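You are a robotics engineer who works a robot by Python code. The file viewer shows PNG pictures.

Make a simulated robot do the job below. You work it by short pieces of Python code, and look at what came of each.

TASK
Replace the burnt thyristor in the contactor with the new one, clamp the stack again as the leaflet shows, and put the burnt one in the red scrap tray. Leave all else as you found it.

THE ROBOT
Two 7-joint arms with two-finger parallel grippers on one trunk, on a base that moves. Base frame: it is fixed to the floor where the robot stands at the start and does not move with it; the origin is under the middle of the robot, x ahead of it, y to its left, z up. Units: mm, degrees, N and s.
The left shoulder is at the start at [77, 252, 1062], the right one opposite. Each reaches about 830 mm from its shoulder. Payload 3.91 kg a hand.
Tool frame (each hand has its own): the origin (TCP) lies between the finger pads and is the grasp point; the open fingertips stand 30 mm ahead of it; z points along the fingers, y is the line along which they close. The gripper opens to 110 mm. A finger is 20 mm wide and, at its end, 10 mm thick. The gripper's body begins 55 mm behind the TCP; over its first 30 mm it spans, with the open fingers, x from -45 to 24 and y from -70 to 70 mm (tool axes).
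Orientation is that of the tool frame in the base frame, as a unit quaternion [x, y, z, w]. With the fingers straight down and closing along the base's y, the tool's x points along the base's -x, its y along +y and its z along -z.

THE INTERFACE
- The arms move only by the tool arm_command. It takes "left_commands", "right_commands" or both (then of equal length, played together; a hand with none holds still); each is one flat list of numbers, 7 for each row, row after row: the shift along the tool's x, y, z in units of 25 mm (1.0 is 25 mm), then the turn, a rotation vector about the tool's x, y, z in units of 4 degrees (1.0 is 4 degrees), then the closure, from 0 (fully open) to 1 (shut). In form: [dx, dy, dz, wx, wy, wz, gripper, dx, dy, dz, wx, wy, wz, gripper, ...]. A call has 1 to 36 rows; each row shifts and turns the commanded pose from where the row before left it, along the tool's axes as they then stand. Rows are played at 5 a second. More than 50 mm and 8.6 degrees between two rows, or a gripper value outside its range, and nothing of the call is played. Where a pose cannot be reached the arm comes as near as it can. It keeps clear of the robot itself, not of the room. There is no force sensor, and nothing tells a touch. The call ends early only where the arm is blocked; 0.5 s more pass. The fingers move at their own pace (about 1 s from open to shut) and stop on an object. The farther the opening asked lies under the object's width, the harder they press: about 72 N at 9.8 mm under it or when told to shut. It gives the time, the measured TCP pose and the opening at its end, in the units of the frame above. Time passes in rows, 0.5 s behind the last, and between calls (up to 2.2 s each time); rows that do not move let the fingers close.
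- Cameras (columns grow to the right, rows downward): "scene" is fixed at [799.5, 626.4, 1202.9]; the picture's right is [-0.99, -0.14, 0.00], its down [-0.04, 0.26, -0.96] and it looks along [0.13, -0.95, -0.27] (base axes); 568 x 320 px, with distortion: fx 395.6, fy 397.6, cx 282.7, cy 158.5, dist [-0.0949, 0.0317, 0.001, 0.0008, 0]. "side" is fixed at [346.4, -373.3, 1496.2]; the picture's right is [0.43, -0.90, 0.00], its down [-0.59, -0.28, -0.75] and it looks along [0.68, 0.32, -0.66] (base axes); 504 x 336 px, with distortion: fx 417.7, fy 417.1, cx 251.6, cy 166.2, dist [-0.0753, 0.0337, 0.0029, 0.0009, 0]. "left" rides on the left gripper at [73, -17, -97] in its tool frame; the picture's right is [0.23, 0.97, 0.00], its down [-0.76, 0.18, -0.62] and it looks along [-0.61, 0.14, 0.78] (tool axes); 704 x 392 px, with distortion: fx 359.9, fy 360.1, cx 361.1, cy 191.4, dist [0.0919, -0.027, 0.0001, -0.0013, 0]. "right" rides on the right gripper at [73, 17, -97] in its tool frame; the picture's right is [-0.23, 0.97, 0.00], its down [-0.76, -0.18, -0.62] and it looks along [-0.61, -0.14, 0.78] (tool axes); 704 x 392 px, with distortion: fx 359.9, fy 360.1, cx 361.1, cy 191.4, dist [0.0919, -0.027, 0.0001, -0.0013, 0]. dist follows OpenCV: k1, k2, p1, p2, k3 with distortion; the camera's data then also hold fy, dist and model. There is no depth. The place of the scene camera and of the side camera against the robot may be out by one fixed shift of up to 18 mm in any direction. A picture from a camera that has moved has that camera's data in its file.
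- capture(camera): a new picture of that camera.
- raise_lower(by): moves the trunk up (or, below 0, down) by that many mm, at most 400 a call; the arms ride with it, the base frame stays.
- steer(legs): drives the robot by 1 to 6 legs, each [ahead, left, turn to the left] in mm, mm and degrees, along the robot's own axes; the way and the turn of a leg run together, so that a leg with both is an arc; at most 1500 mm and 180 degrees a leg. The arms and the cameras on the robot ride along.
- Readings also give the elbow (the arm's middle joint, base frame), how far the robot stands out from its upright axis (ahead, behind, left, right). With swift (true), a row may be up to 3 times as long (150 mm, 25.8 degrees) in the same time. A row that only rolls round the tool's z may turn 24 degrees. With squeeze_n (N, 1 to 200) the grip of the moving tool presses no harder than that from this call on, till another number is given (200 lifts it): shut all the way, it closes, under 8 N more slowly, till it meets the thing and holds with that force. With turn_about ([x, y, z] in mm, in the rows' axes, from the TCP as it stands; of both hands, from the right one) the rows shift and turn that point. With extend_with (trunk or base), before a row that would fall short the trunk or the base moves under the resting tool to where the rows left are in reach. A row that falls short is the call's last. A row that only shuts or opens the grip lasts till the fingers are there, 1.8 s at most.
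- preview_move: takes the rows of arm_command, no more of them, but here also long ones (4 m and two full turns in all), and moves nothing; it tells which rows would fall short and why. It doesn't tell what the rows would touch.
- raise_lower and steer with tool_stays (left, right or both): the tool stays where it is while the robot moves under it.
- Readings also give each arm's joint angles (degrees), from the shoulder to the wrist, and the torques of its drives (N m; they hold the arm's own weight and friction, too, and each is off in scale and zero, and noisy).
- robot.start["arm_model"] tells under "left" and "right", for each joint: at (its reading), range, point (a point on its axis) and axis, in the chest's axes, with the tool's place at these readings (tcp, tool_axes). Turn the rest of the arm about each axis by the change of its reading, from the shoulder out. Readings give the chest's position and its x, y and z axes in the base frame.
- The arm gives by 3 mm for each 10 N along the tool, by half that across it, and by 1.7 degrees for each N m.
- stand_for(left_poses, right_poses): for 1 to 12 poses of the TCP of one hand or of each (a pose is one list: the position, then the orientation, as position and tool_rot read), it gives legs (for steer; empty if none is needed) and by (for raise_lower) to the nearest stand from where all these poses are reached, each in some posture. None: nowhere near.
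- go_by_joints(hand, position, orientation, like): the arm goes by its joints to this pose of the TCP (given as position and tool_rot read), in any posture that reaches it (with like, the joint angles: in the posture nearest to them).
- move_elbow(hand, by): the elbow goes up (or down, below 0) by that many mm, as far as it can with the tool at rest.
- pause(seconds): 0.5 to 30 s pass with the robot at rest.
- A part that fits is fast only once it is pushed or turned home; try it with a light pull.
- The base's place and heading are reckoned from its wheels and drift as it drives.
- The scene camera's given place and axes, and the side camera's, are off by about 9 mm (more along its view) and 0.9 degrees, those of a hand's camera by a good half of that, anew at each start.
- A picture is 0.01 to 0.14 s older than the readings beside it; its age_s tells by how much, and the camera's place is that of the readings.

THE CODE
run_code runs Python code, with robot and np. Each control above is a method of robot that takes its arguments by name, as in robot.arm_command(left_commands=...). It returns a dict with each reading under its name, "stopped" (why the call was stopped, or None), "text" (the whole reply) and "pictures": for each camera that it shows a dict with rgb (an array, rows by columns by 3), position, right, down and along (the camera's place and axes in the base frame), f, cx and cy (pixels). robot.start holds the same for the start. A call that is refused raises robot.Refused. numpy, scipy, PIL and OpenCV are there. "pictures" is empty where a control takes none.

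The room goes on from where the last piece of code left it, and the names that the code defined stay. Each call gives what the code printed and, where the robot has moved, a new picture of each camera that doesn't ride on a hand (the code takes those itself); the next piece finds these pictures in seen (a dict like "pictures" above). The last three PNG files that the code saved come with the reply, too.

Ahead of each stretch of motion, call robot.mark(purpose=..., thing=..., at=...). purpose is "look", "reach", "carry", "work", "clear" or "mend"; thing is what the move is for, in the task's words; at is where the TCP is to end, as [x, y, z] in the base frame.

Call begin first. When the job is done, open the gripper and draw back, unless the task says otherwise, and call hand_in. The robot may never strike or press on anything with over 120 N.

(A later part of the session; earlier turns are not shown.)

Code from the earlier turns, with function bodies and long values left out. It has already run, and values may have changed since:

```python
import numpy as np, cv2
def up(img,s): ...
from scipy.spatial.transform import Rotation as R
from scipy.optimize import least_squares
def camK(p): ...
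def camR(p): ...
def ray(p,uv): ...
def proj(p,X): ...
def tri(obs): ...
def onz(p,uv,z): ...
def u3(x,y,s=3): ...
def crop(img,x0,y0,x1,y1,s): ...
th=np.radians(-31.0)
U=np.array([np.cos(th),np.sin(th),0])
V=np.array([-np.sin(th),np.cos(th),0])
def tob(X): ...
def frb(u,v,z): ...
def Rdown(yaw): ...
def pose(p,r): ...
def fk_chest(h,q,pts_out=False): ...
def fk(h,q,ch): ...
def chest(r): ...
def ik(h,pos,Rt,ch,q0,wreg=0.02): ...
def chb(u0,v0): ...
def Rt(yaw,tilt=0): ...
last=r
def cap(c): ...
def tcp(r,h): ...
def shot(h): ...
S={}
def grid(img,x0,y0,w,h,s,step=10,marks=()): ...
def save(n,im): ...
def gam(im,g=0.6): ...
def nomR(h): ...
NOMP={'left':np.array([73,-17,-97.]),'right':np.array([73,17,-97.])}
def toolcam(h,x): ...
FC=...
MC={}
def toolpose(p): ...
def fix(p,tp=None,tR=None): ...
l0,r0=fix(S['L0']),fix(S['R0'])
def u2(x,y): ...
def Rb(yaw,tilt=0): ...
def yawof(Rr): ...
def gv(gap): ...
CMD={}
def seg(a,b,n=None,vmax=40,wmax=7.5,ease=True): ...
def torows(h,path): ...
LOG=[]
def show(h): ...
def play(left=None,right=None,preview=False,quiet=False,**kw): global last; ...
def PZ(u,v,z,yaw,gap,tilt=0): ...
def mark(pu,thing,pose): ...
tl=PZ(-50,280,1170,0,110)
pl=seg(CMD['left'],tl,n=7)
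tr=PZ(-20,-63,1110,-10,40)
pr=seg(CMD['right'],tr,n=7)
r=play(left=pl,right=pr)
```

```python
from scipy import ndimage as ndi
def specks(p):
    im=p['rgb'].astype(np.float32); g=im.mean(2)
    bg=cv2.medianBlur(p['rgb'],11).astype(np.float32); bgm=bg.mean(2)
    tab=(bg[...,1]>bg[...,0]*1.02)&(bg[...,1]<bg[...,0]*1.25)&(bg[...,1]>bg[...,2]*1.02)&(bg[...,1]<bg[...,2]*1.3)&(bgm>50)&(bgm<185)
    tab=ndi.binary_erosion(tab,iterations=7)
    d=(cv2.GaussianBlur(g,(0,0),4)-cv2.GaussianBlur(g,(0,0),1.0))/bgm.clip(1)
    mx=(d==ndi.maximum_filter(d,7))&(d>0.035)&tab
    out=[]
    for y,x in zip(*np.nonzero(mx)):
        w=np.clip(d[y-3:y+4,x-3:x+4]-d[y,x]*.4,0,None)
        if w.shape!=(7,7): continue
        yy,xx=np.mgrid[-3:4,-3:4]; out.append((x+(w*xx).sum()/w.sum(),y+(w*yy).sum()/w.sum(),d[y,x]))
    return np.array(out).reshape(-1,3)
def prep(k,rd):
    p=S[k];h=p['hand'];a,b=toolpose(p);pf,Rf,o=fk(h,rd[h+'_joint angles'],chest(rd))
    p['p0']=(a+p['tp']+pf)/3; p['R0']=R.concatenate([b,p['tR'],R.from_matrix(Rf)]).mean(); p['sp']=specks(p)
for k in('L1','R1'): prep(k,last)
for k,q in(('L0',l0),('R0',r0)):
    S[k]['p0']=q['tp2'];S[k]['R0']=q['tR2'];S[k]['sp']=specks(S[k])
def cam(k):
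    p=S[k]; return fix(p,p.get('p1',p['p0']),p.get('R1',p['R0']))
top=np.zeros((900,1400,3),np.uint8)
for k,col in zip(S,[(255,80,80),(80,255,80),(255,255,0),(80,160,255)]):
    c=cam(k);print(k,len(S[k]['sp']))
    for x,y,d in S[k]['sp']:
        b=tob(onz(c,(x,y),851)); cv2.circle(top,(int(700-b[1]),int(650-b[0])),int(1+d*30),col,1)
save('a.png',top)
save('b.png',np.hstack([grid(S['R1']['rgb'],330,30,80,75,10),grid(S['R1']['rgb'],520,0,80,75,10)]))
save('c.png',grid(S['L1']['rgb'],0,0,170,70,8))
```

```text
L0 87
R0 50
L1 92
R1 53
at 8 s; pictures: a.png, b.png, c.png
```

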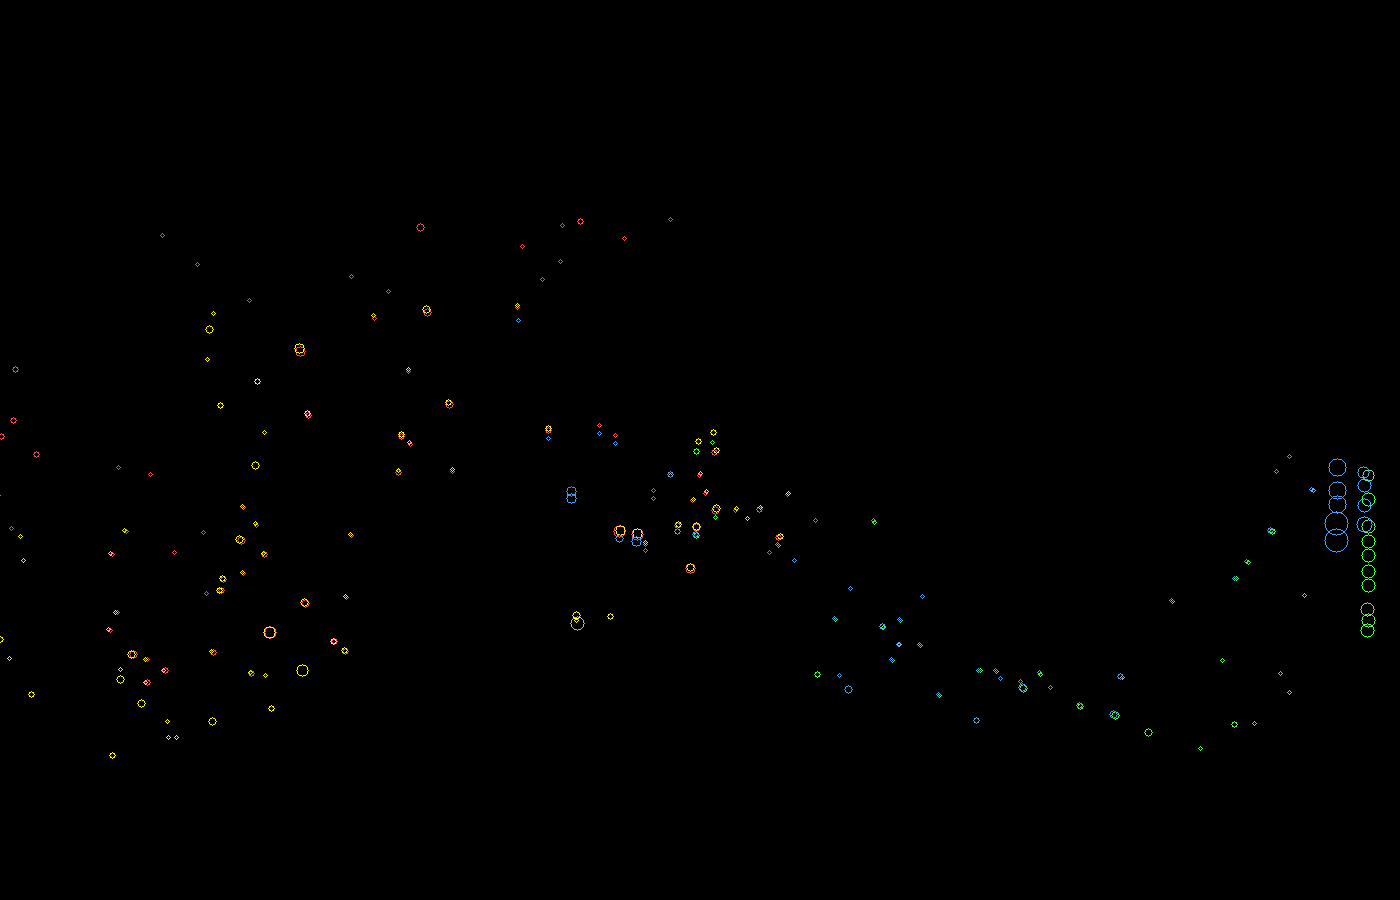

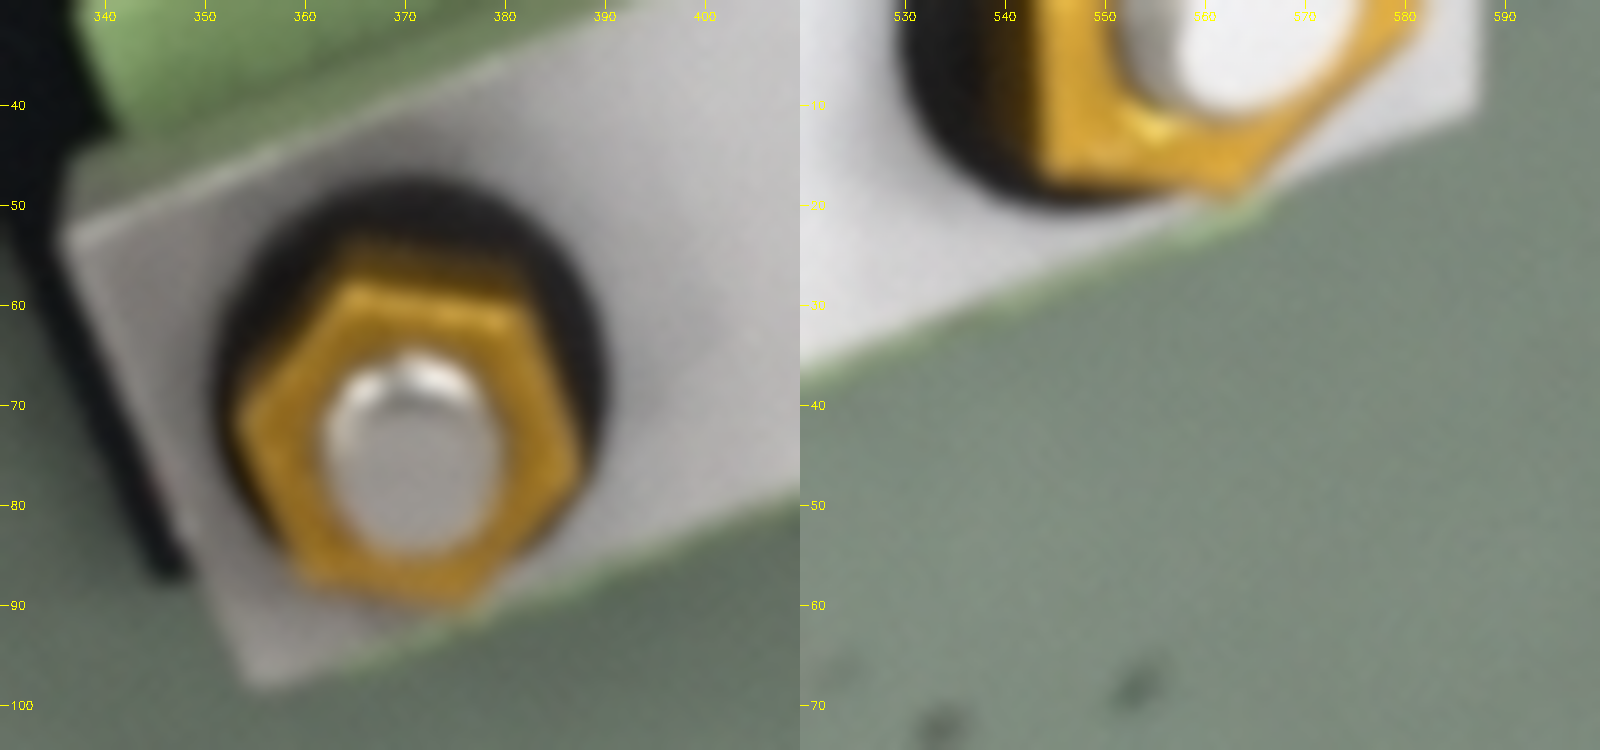

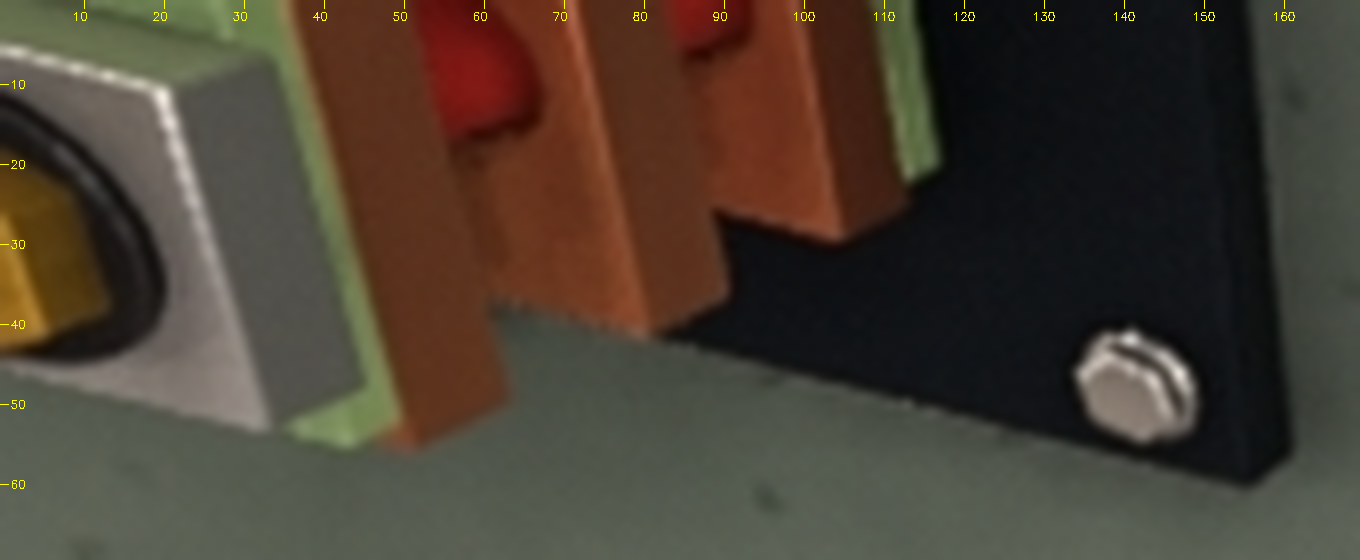

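```python
def norm_pts(p,uv): 
    n=cv2.undistortPointsIter(np.array(uv,float).reshape(-1,1,2),camK(p),np.array(p['dist'],float),None,None,(3,30,1e-9))[:,0]
    d=np.c_[n,np.ones(len(n))]; return d/np.linalg.norm(d,axis=1)[:,None]
NP={}  # named points: name -> {shot:uv}
ZT=851.
FCX={h:np.array([a for a,b in FC[h]],float)*[.95,1,1] for h in FC}; FCU={h:np.array([b for a,b in FC[h]]) for h in FC}
def clusters(keys,tol,shift=None):
    pts=[];ids=[]
    for k in keys:
        c=cam(k)
        if len(S[k]['sp'])==0: continue
        d=norm_pts(c,S[k]['sp'][:,:2])@camR(c); X=c['position']+d*((ZT-c['position'][2])/d[:,2])[:,None]
        for i,x in enumerate(X):
            b=tob(x)
            if abs(b[1])<560 and -165<b[0]<430 and d[i,2]<-.2:
                if shift is not None and k[0]=='R': x=x+shift
                pts.append(x[:2]);ids.append((k,i))
    from scipy.cluster.hierarchy import fcluster,linkage
    lab=fcluster(linkage(np.array(pts),'average'),tol,'distance'); out=[]
    for l in set(lab):
        m=[ids[i] for i in np.nonzero(lab==l)[0]]
        if len(m)>1 and len(set(k for k,i in m))==len(m): out.append(m)
    return out
def BA(keys,cl,sp=0.6,sr=0.12,verbose=True,fixmount=False):
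    global ZT
    ki={k:i for i,k in enumerate(keys)}
    ok=np.array([ki[k] for m in cl for k,i in m]); oc=np.array([j for j,m in enumerate(cl) for _ in m])
    od=np.array([norm_pts(S[k],S[k]['sp'][i,:2])[0] for m in cl for k,i in m])
    nm=[n for n in NP if sum(k in ki for k in NP[n])>1]
    nd={n:(np.array([ki[k] for k in NP[n] if k in ki]),np.array([norm_pts(S[k],uv)[0] for k,uv in NP[n].items() if k in ki])) for n in nm}
    hs=np.array([0 if S[k]['hand']=='left' else 1 for k in keys]); p0=np.array([S[k]['p0'] for k in keys]); R0=np.array([S[k]['R0'].as_matrix() for k in keys])
    NR=np.array([nomR('left'),nomR('right')]);NPo=np.array([NOMP['left'],NOMP['right']])
    fd=[norm_pts(S['L0'],FCU[h]) for h in('left','right')]
    def un(x):
        m=x[:12].reshape(2,6); e=x[13:].reshape(-1,6)
        mR=R.from_rotvec(np.radians(m[:,3:])).as_matrix()@NR; mp=NPo+m[:,:3]
        tR=R.from_rotvec(np.radians(e[:,3:])).as_matrix()@R0; tp=p0+e[:,:3]
        cp=tp+np.einsum('nij,nj->ni',tR,mp[hs]); cR=tR@mR[hs].transpose(0,2,1)
        return m,e,mR,mp,tp,tR,cp,cR
    def f(x,parts=False):
        m,e,mR,mp,tp,tR,cp,cR=un(x)
        d=np.einsum('nij,nj->ni',cR[ok],od); t=(x[12]-cp[ok,2])/d[:,2]; X=cp[ok]+d*t[:,None]
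        w=(d[:,2]/t)**2; Xm=np.stack([np.bincount(oc,w*X[:,i])/np.bincount(oc,w) for i in range(3)],1)
        dd=Xm[oc]-cp[ok]; dd/=np.linalg.norm(dd,axis=1)[:,None]
        r1=(np.einsum('nji,nj->ni',cR[ok],dd)-od)[:,:2]*360/0.35
        r2=[]
        for n in nm:
            i,dc=nd[n]; d=np.einsum('nij,nj->ni',cR[i],dc); M=np.eye(3)-d[:,:,None]*d[:,None,:]
            X=np.linalg.solve(M.sum(0),np.einsum('nij,nj->i',M,cp[i])); dd=X-cp[i]; dd/=np.linalg.norm(dd,axis=1)[:,None]
            r2.append(((np.einsum('nji,nj->ni',cR[i],dd)-dc)[:,:2]*360/0.5).ravel())
        r2=np.concatenate(r2) if r2 else np.zeros(0)
        r3=[]
        for j,h in enumerate(('left','right')):
            dd=(FCX[h]-mp[j])@mR[j].T; dd/=np.linalg.norm(dd,axis=1)[:,None]; r3.append(((dd-fd[j])[:,:2]*360/0.4).ravel())
        r3=np.concatenate(r3)
        rob=lambda r: np.sign(r)*np.sqrt(2*np.log1p(r*r/4)*2)
        if parts: return r1*.35,r2*.5,r3*.4
        return np.r_[rob(r1.ravel()),rob(r2),r3,(m[:,3:]/0.6).ravel(),(e[:,:3]/sp).ravel(),(e[:,3:]/sr).ravel()]
    x0=np.r_[MC['left'],MC['right'],ZT,np.concatenate([S[k].get('e',np.zeros(6)) for k in keys])]
    o=least_squares(f,x0,max_nfev=25); x=o.x
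    m,e,mR,mp,tp,tR,cp,cR=un(x); MC['left'],MC['right']=m[0].copy(),m[1].copy(); ZT=x[12]
    for k in keys: S[k].update(p1=tp[ki[k]],R1=R.from_matrix(tR[ki[k]]),e=e[ki[k]].copy())
    if verbose:
        r1,r2,r3=f(x,True); sd_=np.sqrt(np.diag(np.linalg.inv(o.jac.T@o.jac)))
        print('n',len(cl),'speck med',np.median(np.abs(r1)).round(2),'named',np.round(np.sqrt((r2**2).mean()),2) if len(r2) else None,'fing',np.abs(r3).max().round(2),'ZT %.1f+-%.1f'%(ZT,sd_[12]));print(m.round(2),sd_[:12].round(2))
        for k in keys[-8:]: print(k,e[ki[k]].round(2))
def npnt(n):
    X,e=tri([(cam(k),uv) for k,uv in NP[n].items()]); return tob(X),np.round(e,1)
NP['barRF']={'R0':(444.6,44),'R1':(334.8,53)}
NP['barRB']={'R0':(445.6,77.5),'R1':(354.5,98.7)}
NP['barLB']={'R0':(599.7,46.7),'R1':(587.6,10.7),'L1':(33.3,53.5)}
NP['barLF']={'R0':(608.3,10),'L1':(20.6,10.2)}
NP['studR']={'R0':(467,63.6),'R1':(371,77.3)}
keys=list(S)
BA(keys,clusters(keys,4,shift=8*U))
BA(keys,clusters(keys,2.5))
for n in NP: print(n,npnt(n))
```

```text
n 71 speck med 0.03 named 0.14 fing 0.2 ZT 848.8+-1.6
[[  4.77   0.67  -4.19  -0.67  -0.2   -0.43]
 [-12.75  -2.52   8.42   0.42  -0.22   0.54]] [0.47 0.5  0.37 0.2  0.16 0.08 0.41 0.42 0.3  0.19 0.15 0.08]
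L0 [ 0.01 -0.01  0.14  0.01 -0.02  0.01]
R0 [ 0.11  0.07 -0.12 -0.01 -0.03 -0.04]
L1 [-0.21  0.2  -0.2   0.02  0.06 -0.02]
R1 [ 0.09 -0.26  0.17  0.03 -0.01 -0.03]
n 71 speck med 0.03 named 0.14 fing 0.2 ZT 848.8+-1.6
[[  4.73   0.66  -4.21  -0.68  -0.2   -0.43]
 [-12.75  -2.52   8.41   0.41  -0.22   0.53]] [0.46 0.5  0.37 0.19 0.15 0.08 0.39 0.41 0.3  0.19 0.14 0.08]
L0 [ 0.03 -0.02  0.14  0.01 -0.02  0.02]
R0 [ 0.1   0.08 -0.12 -0.01 -0.03 -0.04]
L1 [-0.21  0.19 -0.2   0.02  0.06 -0.01]
R1 [ 0.08 -0.25  0.17  0.03 -0.01 -0.03]
barRF (array([-18.22571664, -79.06734432, 986.49792734]), array([0.1, 0.1]))
barRB (array([ 12.1872249 , -79.66902571, 985.9112055 ]), array([0.3, 0.3]))
barLB (array([ 14.39695896,  52.09801541, 986.97879879]), array([0.1, 0.1, 0. ]))
barLF (array([-15.03579167,  52.82112039, 986.58906723]), array([0.1, 0.1]))
studR (array([  -2.66214477,  -63.02826744, 1001.35628584]), array([0.1, 0.1]))
at 8 s; pictures: none, as the robot has not moved
```

```python
def zline(c,uv,xy):
    o,d=ray(c,uv); t=((np.array(xy[:2])-o[:2])@d[:2])/(d[:2]@d[:2]); X=o+t*d; return round(X[2],1),round(np.linalg.norm(X[:2]-xy[:2]),1)
l1,r1,r0=cam('L1'),cam('R1'),cam('R0')
bl=frb(*npnt('barLB')[0]); print('bar bottom',zline(l1,(45.3,48),bl))
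for z in(966,968,970): print('cooler3 top corner',tob(onz(l1,(51.5,56),z)).round(1))
cc=onz(l1,(51.5,56),968.5)
for n,uv in {'c3bot':(63.3,49.8),'c2top':(80,41.7),'c2bot':(91,36.5),'c1top':(104,29.8),'c1bot':(113,25)}.items(): print(n,zline(l1,uv,cc))
print('ins corner',tob(onz(l1,(43,55.6),973)).round(1))
hexR=[(364.3,57.3),(382,59.8),(388.2,76.5),(376,90.7),(360,88),(352.8,71)]
hexL=[(592.5,23),(602.5,28),(599.3,41),(587.3,49.5),(576.8,45.3),(579.5,32)]
def hexfit(c,uvs,z):
    X=np.array([tob(onz(c,uv,z))[:2] for uv in uvs]);m=X.mean(0);d=X-m
    a=np.angle(np.sum(np.exp(6j*np.arctan2(d[:,1],d[:,0]))))/6
    return m.round(2),np.linalg.norm(d,axis=1).round(1),round(np.degrees(a),1)
for z in(995,997,999): print(z,hexfit(r1,hexR,z),hexfit(r0,hexL,z))
sl=frb(*hexfit(r0,hexL,997)[0],0)
print([tob(onz(r1,uv,997)).round(1) for uv in[(543.3,17.8),(563.3,19.6),(582,3)]],tob(onz(l1,(5.5,42.7),997)).round(1))
X,e=tri([(l1,(5.5,42.7)),(r1,(563.3,19.6)),(r0,(587.3,49.5))]);print(tob(X).round(1),e); print('nut bottom',zline(l1,(13.3,37.8),X))
```

```text
bar bottom (np.float64(974.0), np.float64(0.0))
cooler3 top corner [ 23.8  49.1 966. ]
cooler3 top corner [ 22.8  50.5 968. ]
cooler3 top corner [ 21.8  51.9 970. ]
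c3bot (np.float64(953.7), np.float64(0.3))
c2top (np.float64(931.1), np.float64(0.2))
c2bot (np.float64(914.7), np.float64(0.1))
c1top (np.float64(893.1), np.float64(0.3))
c1bot (np.float64(876.5), np.float64(0.6))
ins corner [ 21.5  48.1 973. ]
995 (array([ -2.09, -63.44]), array([10.1, 10.2, 10.3, 10.4, 10.2, 10.3]), np.float64(-1.1)) (array([ 0.17, 38.06]), array([10.7, 10. , 10.1, 10.7, 10.2, 10.4]), np.float64(-1.5))
997 (array([ -2.83, -63.18]), array([10. , 10.1, 10.2, 10.3, 10.1, 10.2]), np.float64(-1.1)) (array([-0.65, 37.04]), array([10.7,  9.9, 10.1, 10.7, 10.2, 10.4]), np.float64(-1.5))
999 (array([ -3.56, -62.93]), array([ 9.9, 10. , 10.1, 10.2, 10. , 10.1]), np.float64(-1.1)) (array([-1.47, 36.02]), array([10.6,  9.9, 10. , 10.6, 10.1, 10.3]), np.float64(-1.5))
[array([  4.8,  27.9, 997. ]), array([  9.6,  36.9, 997. ]), array([  5.3,  45.4, 997. ])] [  5.8  44.2 997. ]
[ 11.   39.2 991.6] [2.220106426182509, 1.0125789497880862, 1.403644259064144]
nut bottom (np.float64(980.9), np.float64(2.7))
at 8 s; pictures: none, as the robot has not moved
```

```python
C0=frb(-1.75,-13.1,0); th=th-np.radians(1.2)
U=np.array([np.cos(th),np.sin(th),0]);V=np.array([-np.sin(th),np.cos(th),0])
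for n in NP: print(n,npnt(n)[0].round(1))
# tie my commanded pose to the best estimate of where the hands are
for h,k in(('left','L1'),('right','R1')):
    print(h,(tob(S[k]['p1'])-tob(CMD[h][0])).round(2),np.degrees((S[k]['R1']*CMD[h][1].inv()).as_rotvec()).round(2))
    CMD[h][0]=S[k]['p1'].copy(); CMD[h][1]=S[k]['R1']
def snap(k,h,ba=True):
    S[k]=shot(h); prep(k,last); S[k]['cmd']=list(CMD[h]); return S[k]
t=PZ(0,-50,1045,-60,30)
mark('reach','right nut',t)
r=play(right=seg(CMD['right'],t,n=8))
snap('R2','right')
save('a.png',up(S['R2']['rgb'],2))
c=cam('R2'); uv=proj(c,frb(0,-50,997))[0]
save('b.png',grid(c['rgb'],uv[0]-70,uv[1]-55,140,110,9,marks=proj(c,[frb(10.2*np.cos(a),-50+10.2*np.sin(a),997) for a in np.radians(np.arange(0,360,60))])))
```

```text
barRF [-15.1 -66.3 986.5]
barRB [ 15.3 -66.3 985.9]
barLB [ 14.8  65.5 987. ]
barLF [-14.7  65.6 986.6]
studR [ 1.0000e-01 -4.9900e+01  1.0014e+03]
left [-2.   -1.58 -0.6 ] [-0.1  -0.18  0.19]
right [-0.2   1.07  0.97] [-0.18  0.03  0.16]
right t 10.4 cmd [  -0.  -50. 1045.] rd-cmd [ 1.  -1.7  0.2] fk-cmd [ 0.  -2.8 -0.2] yaw -60.4 rot [ 0.24  0.08 -0.39] gap 29.9 q [114, 21, -95, 105, -84, 86, -34] tq [13.7, 1.19, 8.01, -0.2, 0.03, 0.14, -0.06]
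at 10 s; pictures: scene, side, a.png, b.png
```

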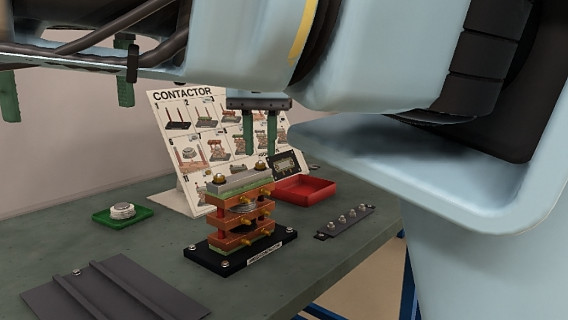

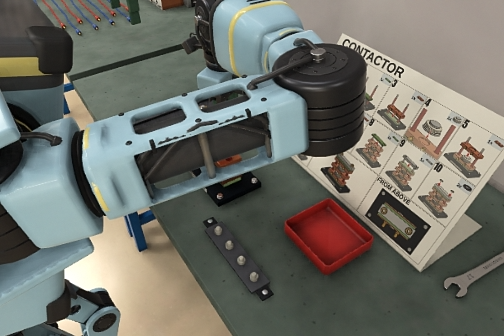

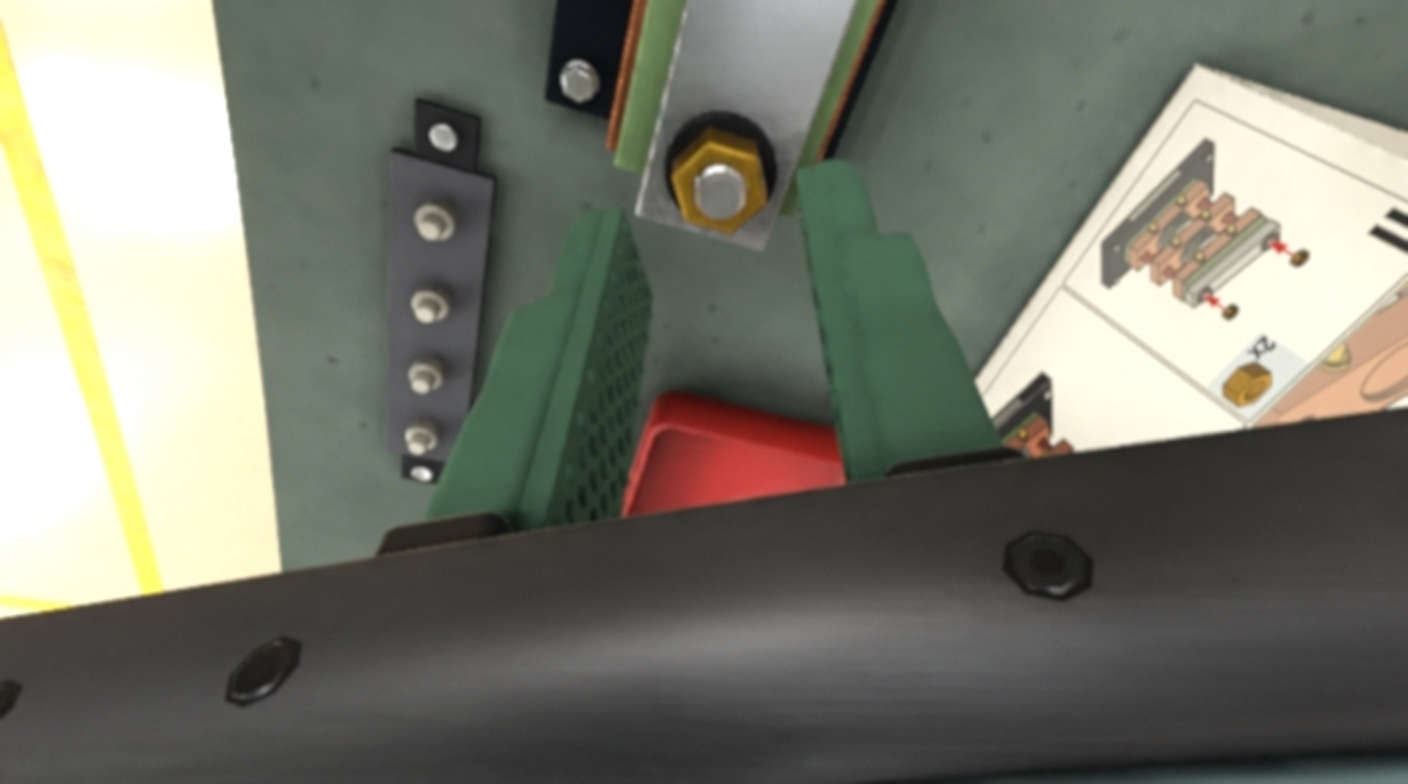

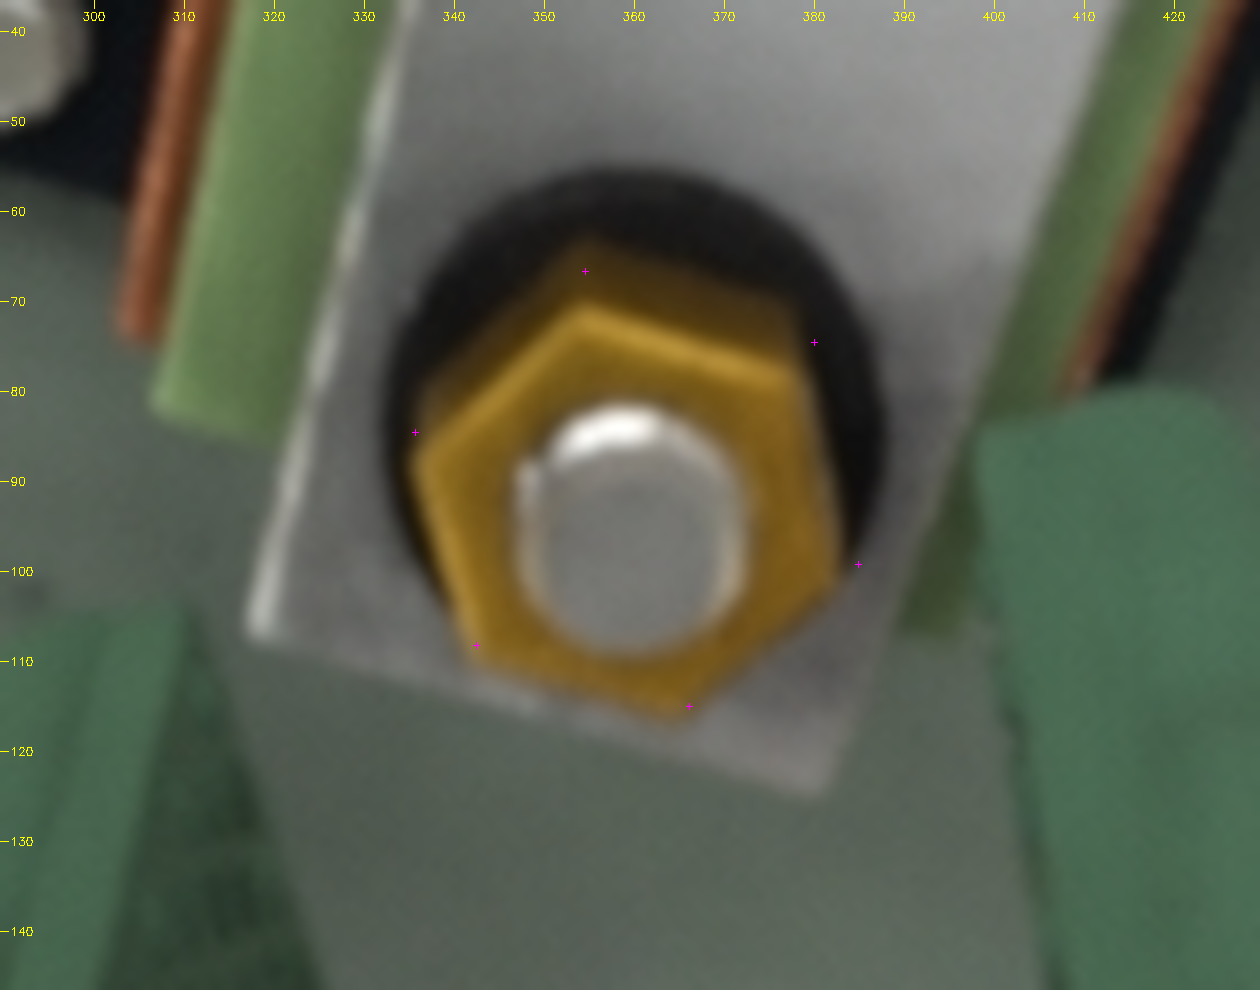

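```python
NP['barRF']['R2']=(316.8,107.3);NP['barRB']['R2']=(381,125);NP['studR']['R2']=(359.8,97.8)
hexR2=[(354,70.2),(378.6,77.8),(383.4,101),(365.5,117.5),(342,110),(334.8,87.5)]
# R1 order: start at the vertex nearest the camera
c1,c2=cam('R1'),cam('R2')
for i,uv in enumerate(hexR):
    X=onz(c1,uv,996); j=np.argmin([np.linalg.norm(onz(c2,w,996)-X) for w in hexR2]); NP['hx%d'%i]={'R1':uv,'R2':hexR2[j]}
keys=list(S)
BA(keys,clusters(keys,5));BA(keys,clusters(keys,2.5))
for n in NP: print(n,npnt(n)[0].round(1),npnt(n)[1])
c2=cam('R2'); print('hand',tob(S['R2']['p1']).round(2),yawof(S['R2']['R1']),np.degrees((S['R2']['R1']*CMD['right'][1].inv()).as_rotvec()).round(2))
H=np.array([npnt('hx%d'%i)[0] for i in range(6)]);print(H.mean(0)); zt=H[:,2].mean()
print(hexfit(c2,hexR2,zt))
print('nut bottom',zline(c2,(354.8,63.3),onz(c2,hexR2[0],zt)),zline(c2,(377.8,70.3),onz(c2,hexR2[1],zt)))
save('a.png',grid(S['R2']['rgb'],180,40,90,210,6))
```

```text
n 71 speck med 0.03 named 0.2 fing 0.2 ZT 848.6+-1.3
[[  4.67   0.7   -4.24  -0.71  -0.19  -0.43]
 [-12.74  -2.6    8.38   0.41  -0.25   0.53]] [0.39 0.43 0.32 0.15 0.14 0.08 0.32 0.33 0.25 0.14 0.11 0.07]
L0 [ 0.05 -0.02  0.13  0.01 -0.02  0.02]
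R0 [ 0.01 -0.02 -0.2  -0.04 -0.   -0.01]
L1 [-0.2   0.17 -0.22  0.02  0.05 -0.01]
R1 [-0.03 -0.57  0.15  0.04  0.02 -0.02]
R2 [ 0.18  0.45  0.13 -0.04 -0.04 -0.04]
n 72 speck med 0.03 named 0.2 fing 0.22 ZT 848.6+-1.3
[[  4.66   0.67  -4.25  -0.71  -0.2   -0.43]
 [-12.76  -2.61   8.37   0.4   -0.25   0.52]] [0.38 0.43 0.32 0.15 0.14 0.08 0.31 0.32 0.25 0.14 0.11 0.07]
L0 [ 0.03 -0.02  0.13  0.01 -0.02  0.02]
R0 [ 0.01 -0.02 -0.2  -0.04 -0.01 -0.02]
L1 [-0.24  0.17 -0.18  0.02  0.06 -0.01]
R1 [ 0.01 -0.58  0.12  0.05  0.03 -0.02]
R2 [ 0.19  0.45  0.12 -0.03 -0.04 -0.04]
barRF [-15.2 -66.5 986.4] [0.2 0.2 0.1]
barRB [ 15.  -66.4 986.3] [0.4 0.2 0.2]
barLB [ 14.7  65.4 986.8] [0.2 0.2 0. ]
barLF [-14.8  65.5 986.5] [0. 0.]
studR [-1.0000e-01 -5.0100e+01  1.0015e+03] [0.1 0.1 0.2]
hx0 [-10.4 -50.2 998.3] [0.1 0.1]
hx1 [ -5.1 -41.8 997.2] [0.2 0.2]
hx2 [  4.6 -41.5 998.1] [0.2 0.2]
hx3 [ 10.  -50.6 997. ] [0.2 0.2]
hx4 [  4.8 -58.7 998.6] [0.1 0.1]
hx5 [ -5.2 -59.2 996.8] [0.1 0.1]
hand [ 3.30000e-01 -5.16800e+01  1.04535e+03] -60.38893312769273 [ 0.18  0.04 -0.39]
[-2.14147065e-01 -5.03449834e+01  9.97680455e+02]
(array([ -0.15, -50.41]), array([ 9.9,  9.9,  9.9, 10.2,  9.8, 10.2]), np.float64(0.1))
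nut bottom (np.float64(990.4), np.float64(0.2)) (np.float64(989.9), np.float64(0.1))
at 10 s; pictures: a.png
```

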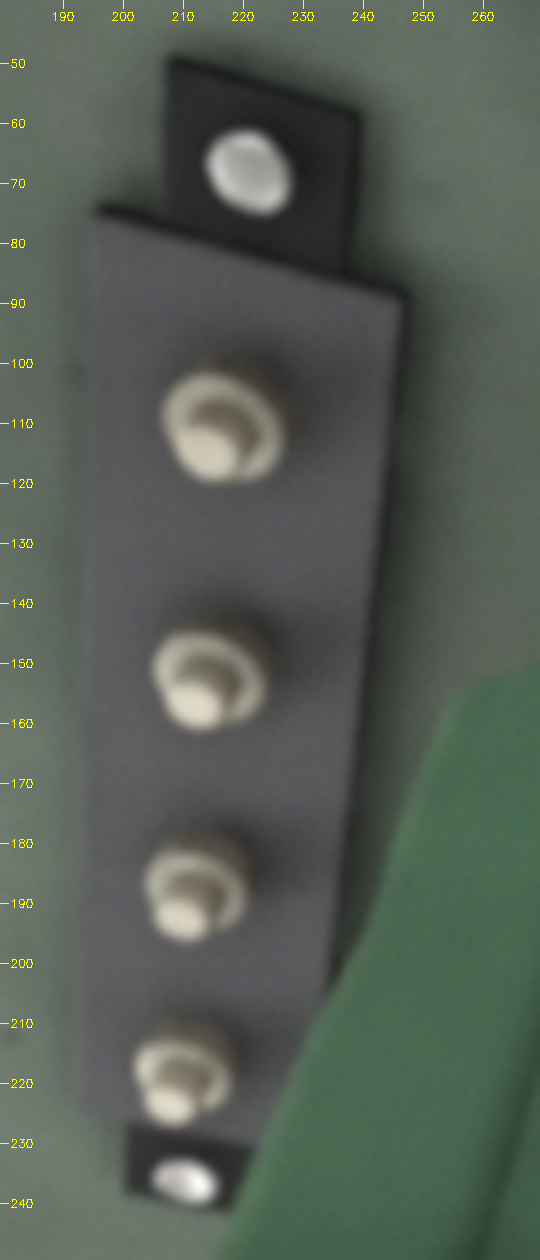

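```python
def retie(k):
    h=S[k]['hand']; CMD[h][0]=S[k]['p1'].copy(); CMD[h][1]=S[k]['R1']
retie('R2')
t=PZ(-0.15,-50.2,1021.2,-60,30)
mark('reach','right nut',t)
r=play(right=seg(CMD['right'],t,n=4)+[PZ(-0.15,-50.2,1021.2,-60,0)])
snap('R3','right')
def view(k,X,w=140,h=110,s=9,marks=(),g=1):
    c=cam(k); uv=proj(c,X)[0]
    return grid(gam(c['rgb'],g),uv[0]-w//2,uv[1]-h//2,w,h,s,marks=proj(c,marks) if len(marks) else ())
def hexpts(u,v,z,a0=0): return [frb(u+10*np.cos(a),v+10*np.sin(a),z) for a in np.radians(a0+np.arange(0,360,60))]
def loc(k,tol=3.0,verbose=True):
    keys=[j for j in S if j!=k and j in REF]+[k]
    BA(keys,clusters(keys,tol+2),verbose=False); cl=clusters(keys,tol); BA(keys,cl,verbose=False)
    n=sum(any(a==k for a,i in m) for m in cl); h=S[k]['hand']
    if verbose: print(k,'n',n,'at',tob(S[k]['p1']).round(2),'err',(tob(S[k]['p1'])-tob(S[k]['cmd'][0])).round(2),'yaw %.1f'%yawof(S[k]['R1']),'rot',np.degrees((S[k]['R1']*S[k]['cmd'][1].inv()).as_rotvec()).round(2),'e',S[k]['e'].round(2))
REF=['L0','R0','L1','R1','R2']
np.set_printoptions(suppress=True,linewidth=200)
loc('R3')
save('a.png',view('R3',frb(0,-50,995),marks=hexpts(-.15,-50.3,997.7)))
save('b.png',crop(seen['scene']['rgb'] if False else cap('scene')['rgb'],225,135,295,200,12))
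```

```text
right t 12.0 cmd [-2.0000e-01 -5.0200e+01  1.0212e+03] rd-cmd [-0.   0.3 -0.6] fk-cmd [-0.3 -0.6 -0.5] yaw -59.9 rot [-0.32  0.17  0.09] gap 22.3 q [112, 20, -97, 105, -87, 84, -34] tq [13.76, 0.9, 7.87, -0.12, -0.09, -0.03, 0.02]
R3 n 15 at [  -0.57  -49.43 1020.87] err [-0.42  0.77 -0.33] yaw -59.9 rot [-0.27  0.06  0.14] e [ 0.18  0.42  0.05  0.04 -0.03  0.03]
at 12 s; pictures: scene, side, a.png, b.png
```

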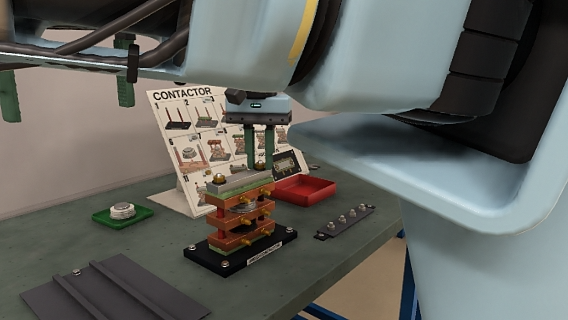

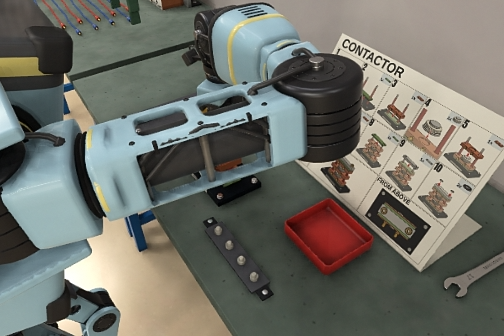

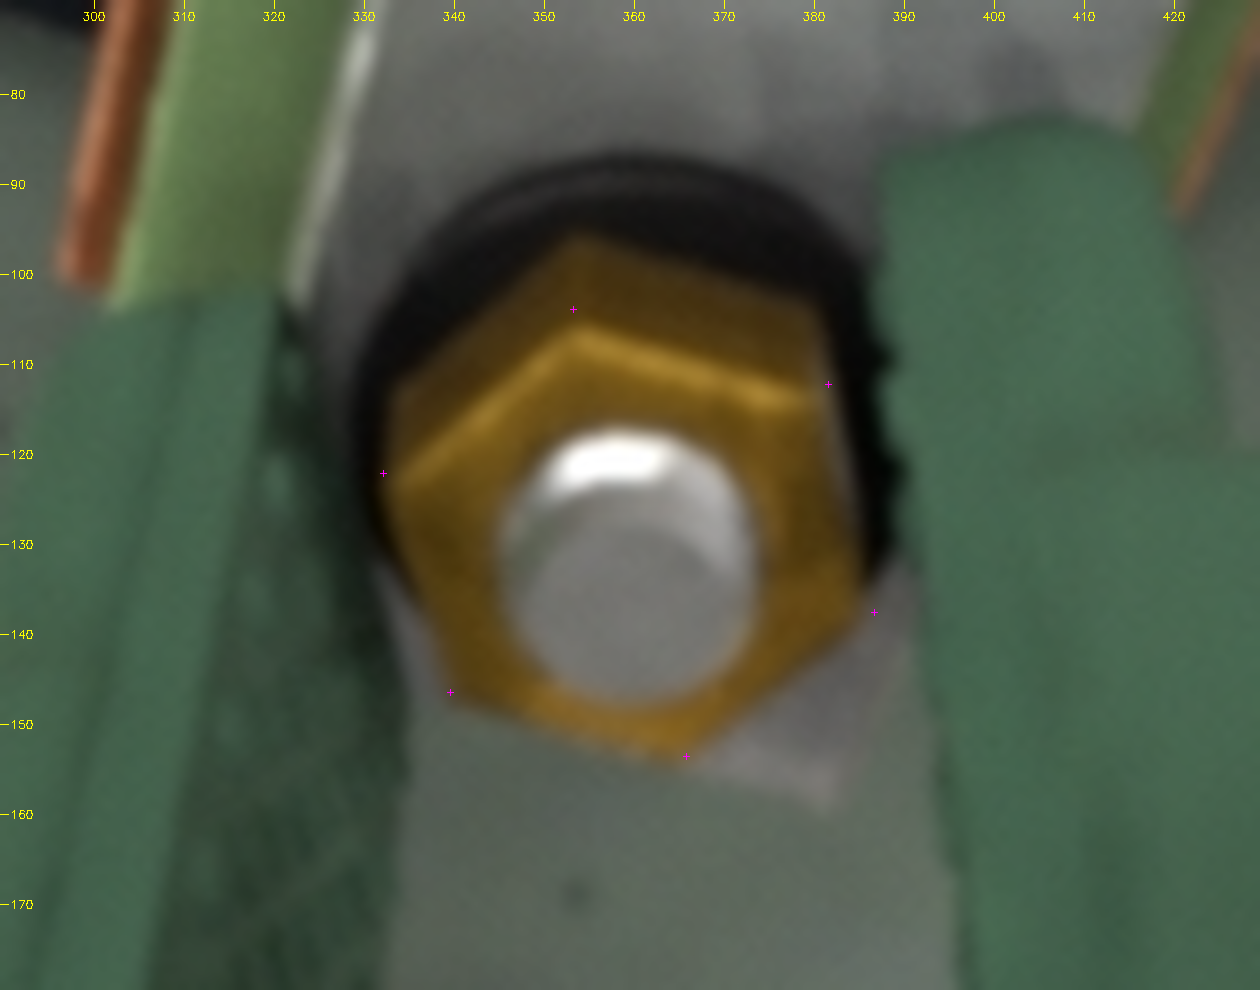

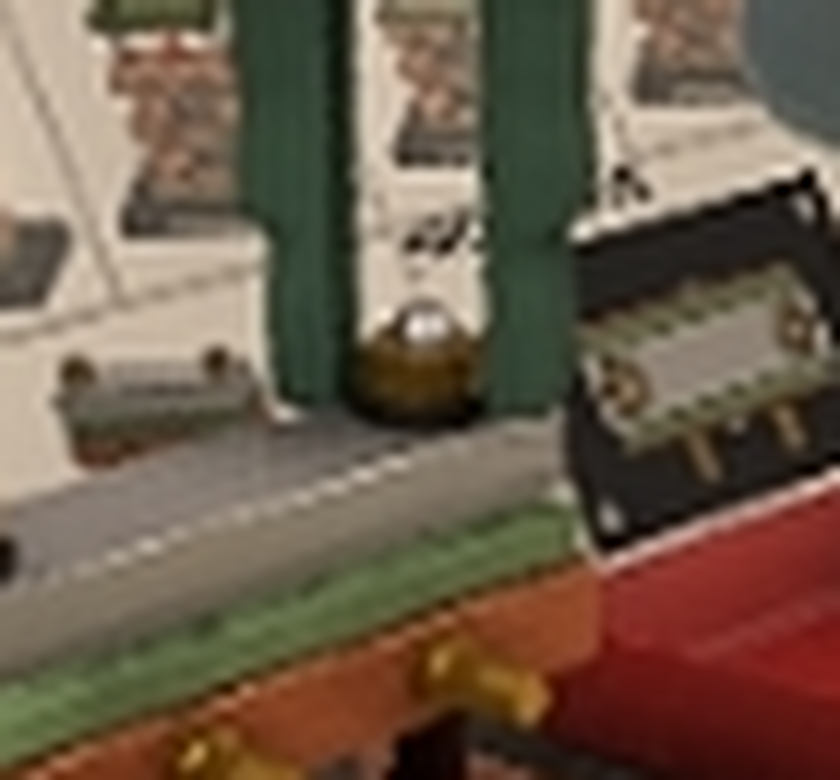

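```python
tc=toolcam('right',MC['right'])
ims=[]
for k in('R1','R2','R3'):
    g=S[k]['gap']; m=proj(tc,[[x,y*g/2,30] for y in(-1,1) for x in(9.5,-9.5)]); print(k,g,m.round(1).tolist())
    ims.append(grid(gam(S[k]['rgb'],.7),270,70,180,90,8,marks=m))
save('a.png',np.vstack(ims[:2]));save('b.png',ims[2])
c3=cam('R3')
hexR3=[(354,105.5),(380.3,113.7),(385.5,137.5),(366,155),(340,147),(332,123.7)]
for z in(996,997,998,999,1000):print(z,hexfit(c3,hexR3,z),hexfit(c2,hexR2,z))
```

```text
R1 40.3 [[297.9, 105.7], [314.2, 150.5], [411.5, 81.5], [418.1, 130.4]]
R2 29.9 [[312.1, 102.8], [327.2, 148.0], [396.2, 84.9], [404.2, 133.2]]
R3 22.3 [[322.5, 100.6], [336.7, 146.2], [385.2, 87.3], [394.1, 135.1]]
996 (array([  0.19, -51.66]), array([ 9.9,  9.8,  9.7, 10.4,  9.8, 10.1]), np.float64(0.5)) (array([  0.05, -51.12]), array([10. , 10.1, 10. , 10.4, 10. , 10.3]), np.float64(0.1))
997 (array([  0.03, -51.11]), array([ 9.9,  9.7,  9.6, 10.3,  9.8, 10. ]), np.float64(0.5)) (array([ -0.07, -50.7 ]), array([ 9.9, 10. , 10. , 10.3,  9.9, 10.2]), np.float64(0.1))
998 (array([ -0.14, -50.56]), array([ 9.8,  9.6,  9.5, 10.2,  9.7,  9.9]), np.float64(0.5)) (array([ -0.19, -50.27]), array([ 9.9,  9.9,  9.9, 10.2,  9.8, 10.2]), np.float64(0.1))
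999 (array([ -0.3 , -50.02]), array([ 9.7,  9.6,  9.4, 10.1,  9.6,  9.8]), np.float64(0.5)) (array([ -0.31, -49.85]), array([ 9.8,  9.8,  9.8, 10.1,  9.8, 10.1]), np.float64(0.1))
1000 (array([ -0.47, -49.47]), array([ 9.6,  9.5,  9.4, 10. ,  9.5,  9.8]), np.float64(0.5)) (array([ -0.43, -49.42]), array([ 9.7,  9.8,  9.7, 10.1,  9.7, 10. ]), np.float64(0.1))
at 12 s; pictures: a.png, b.png
```

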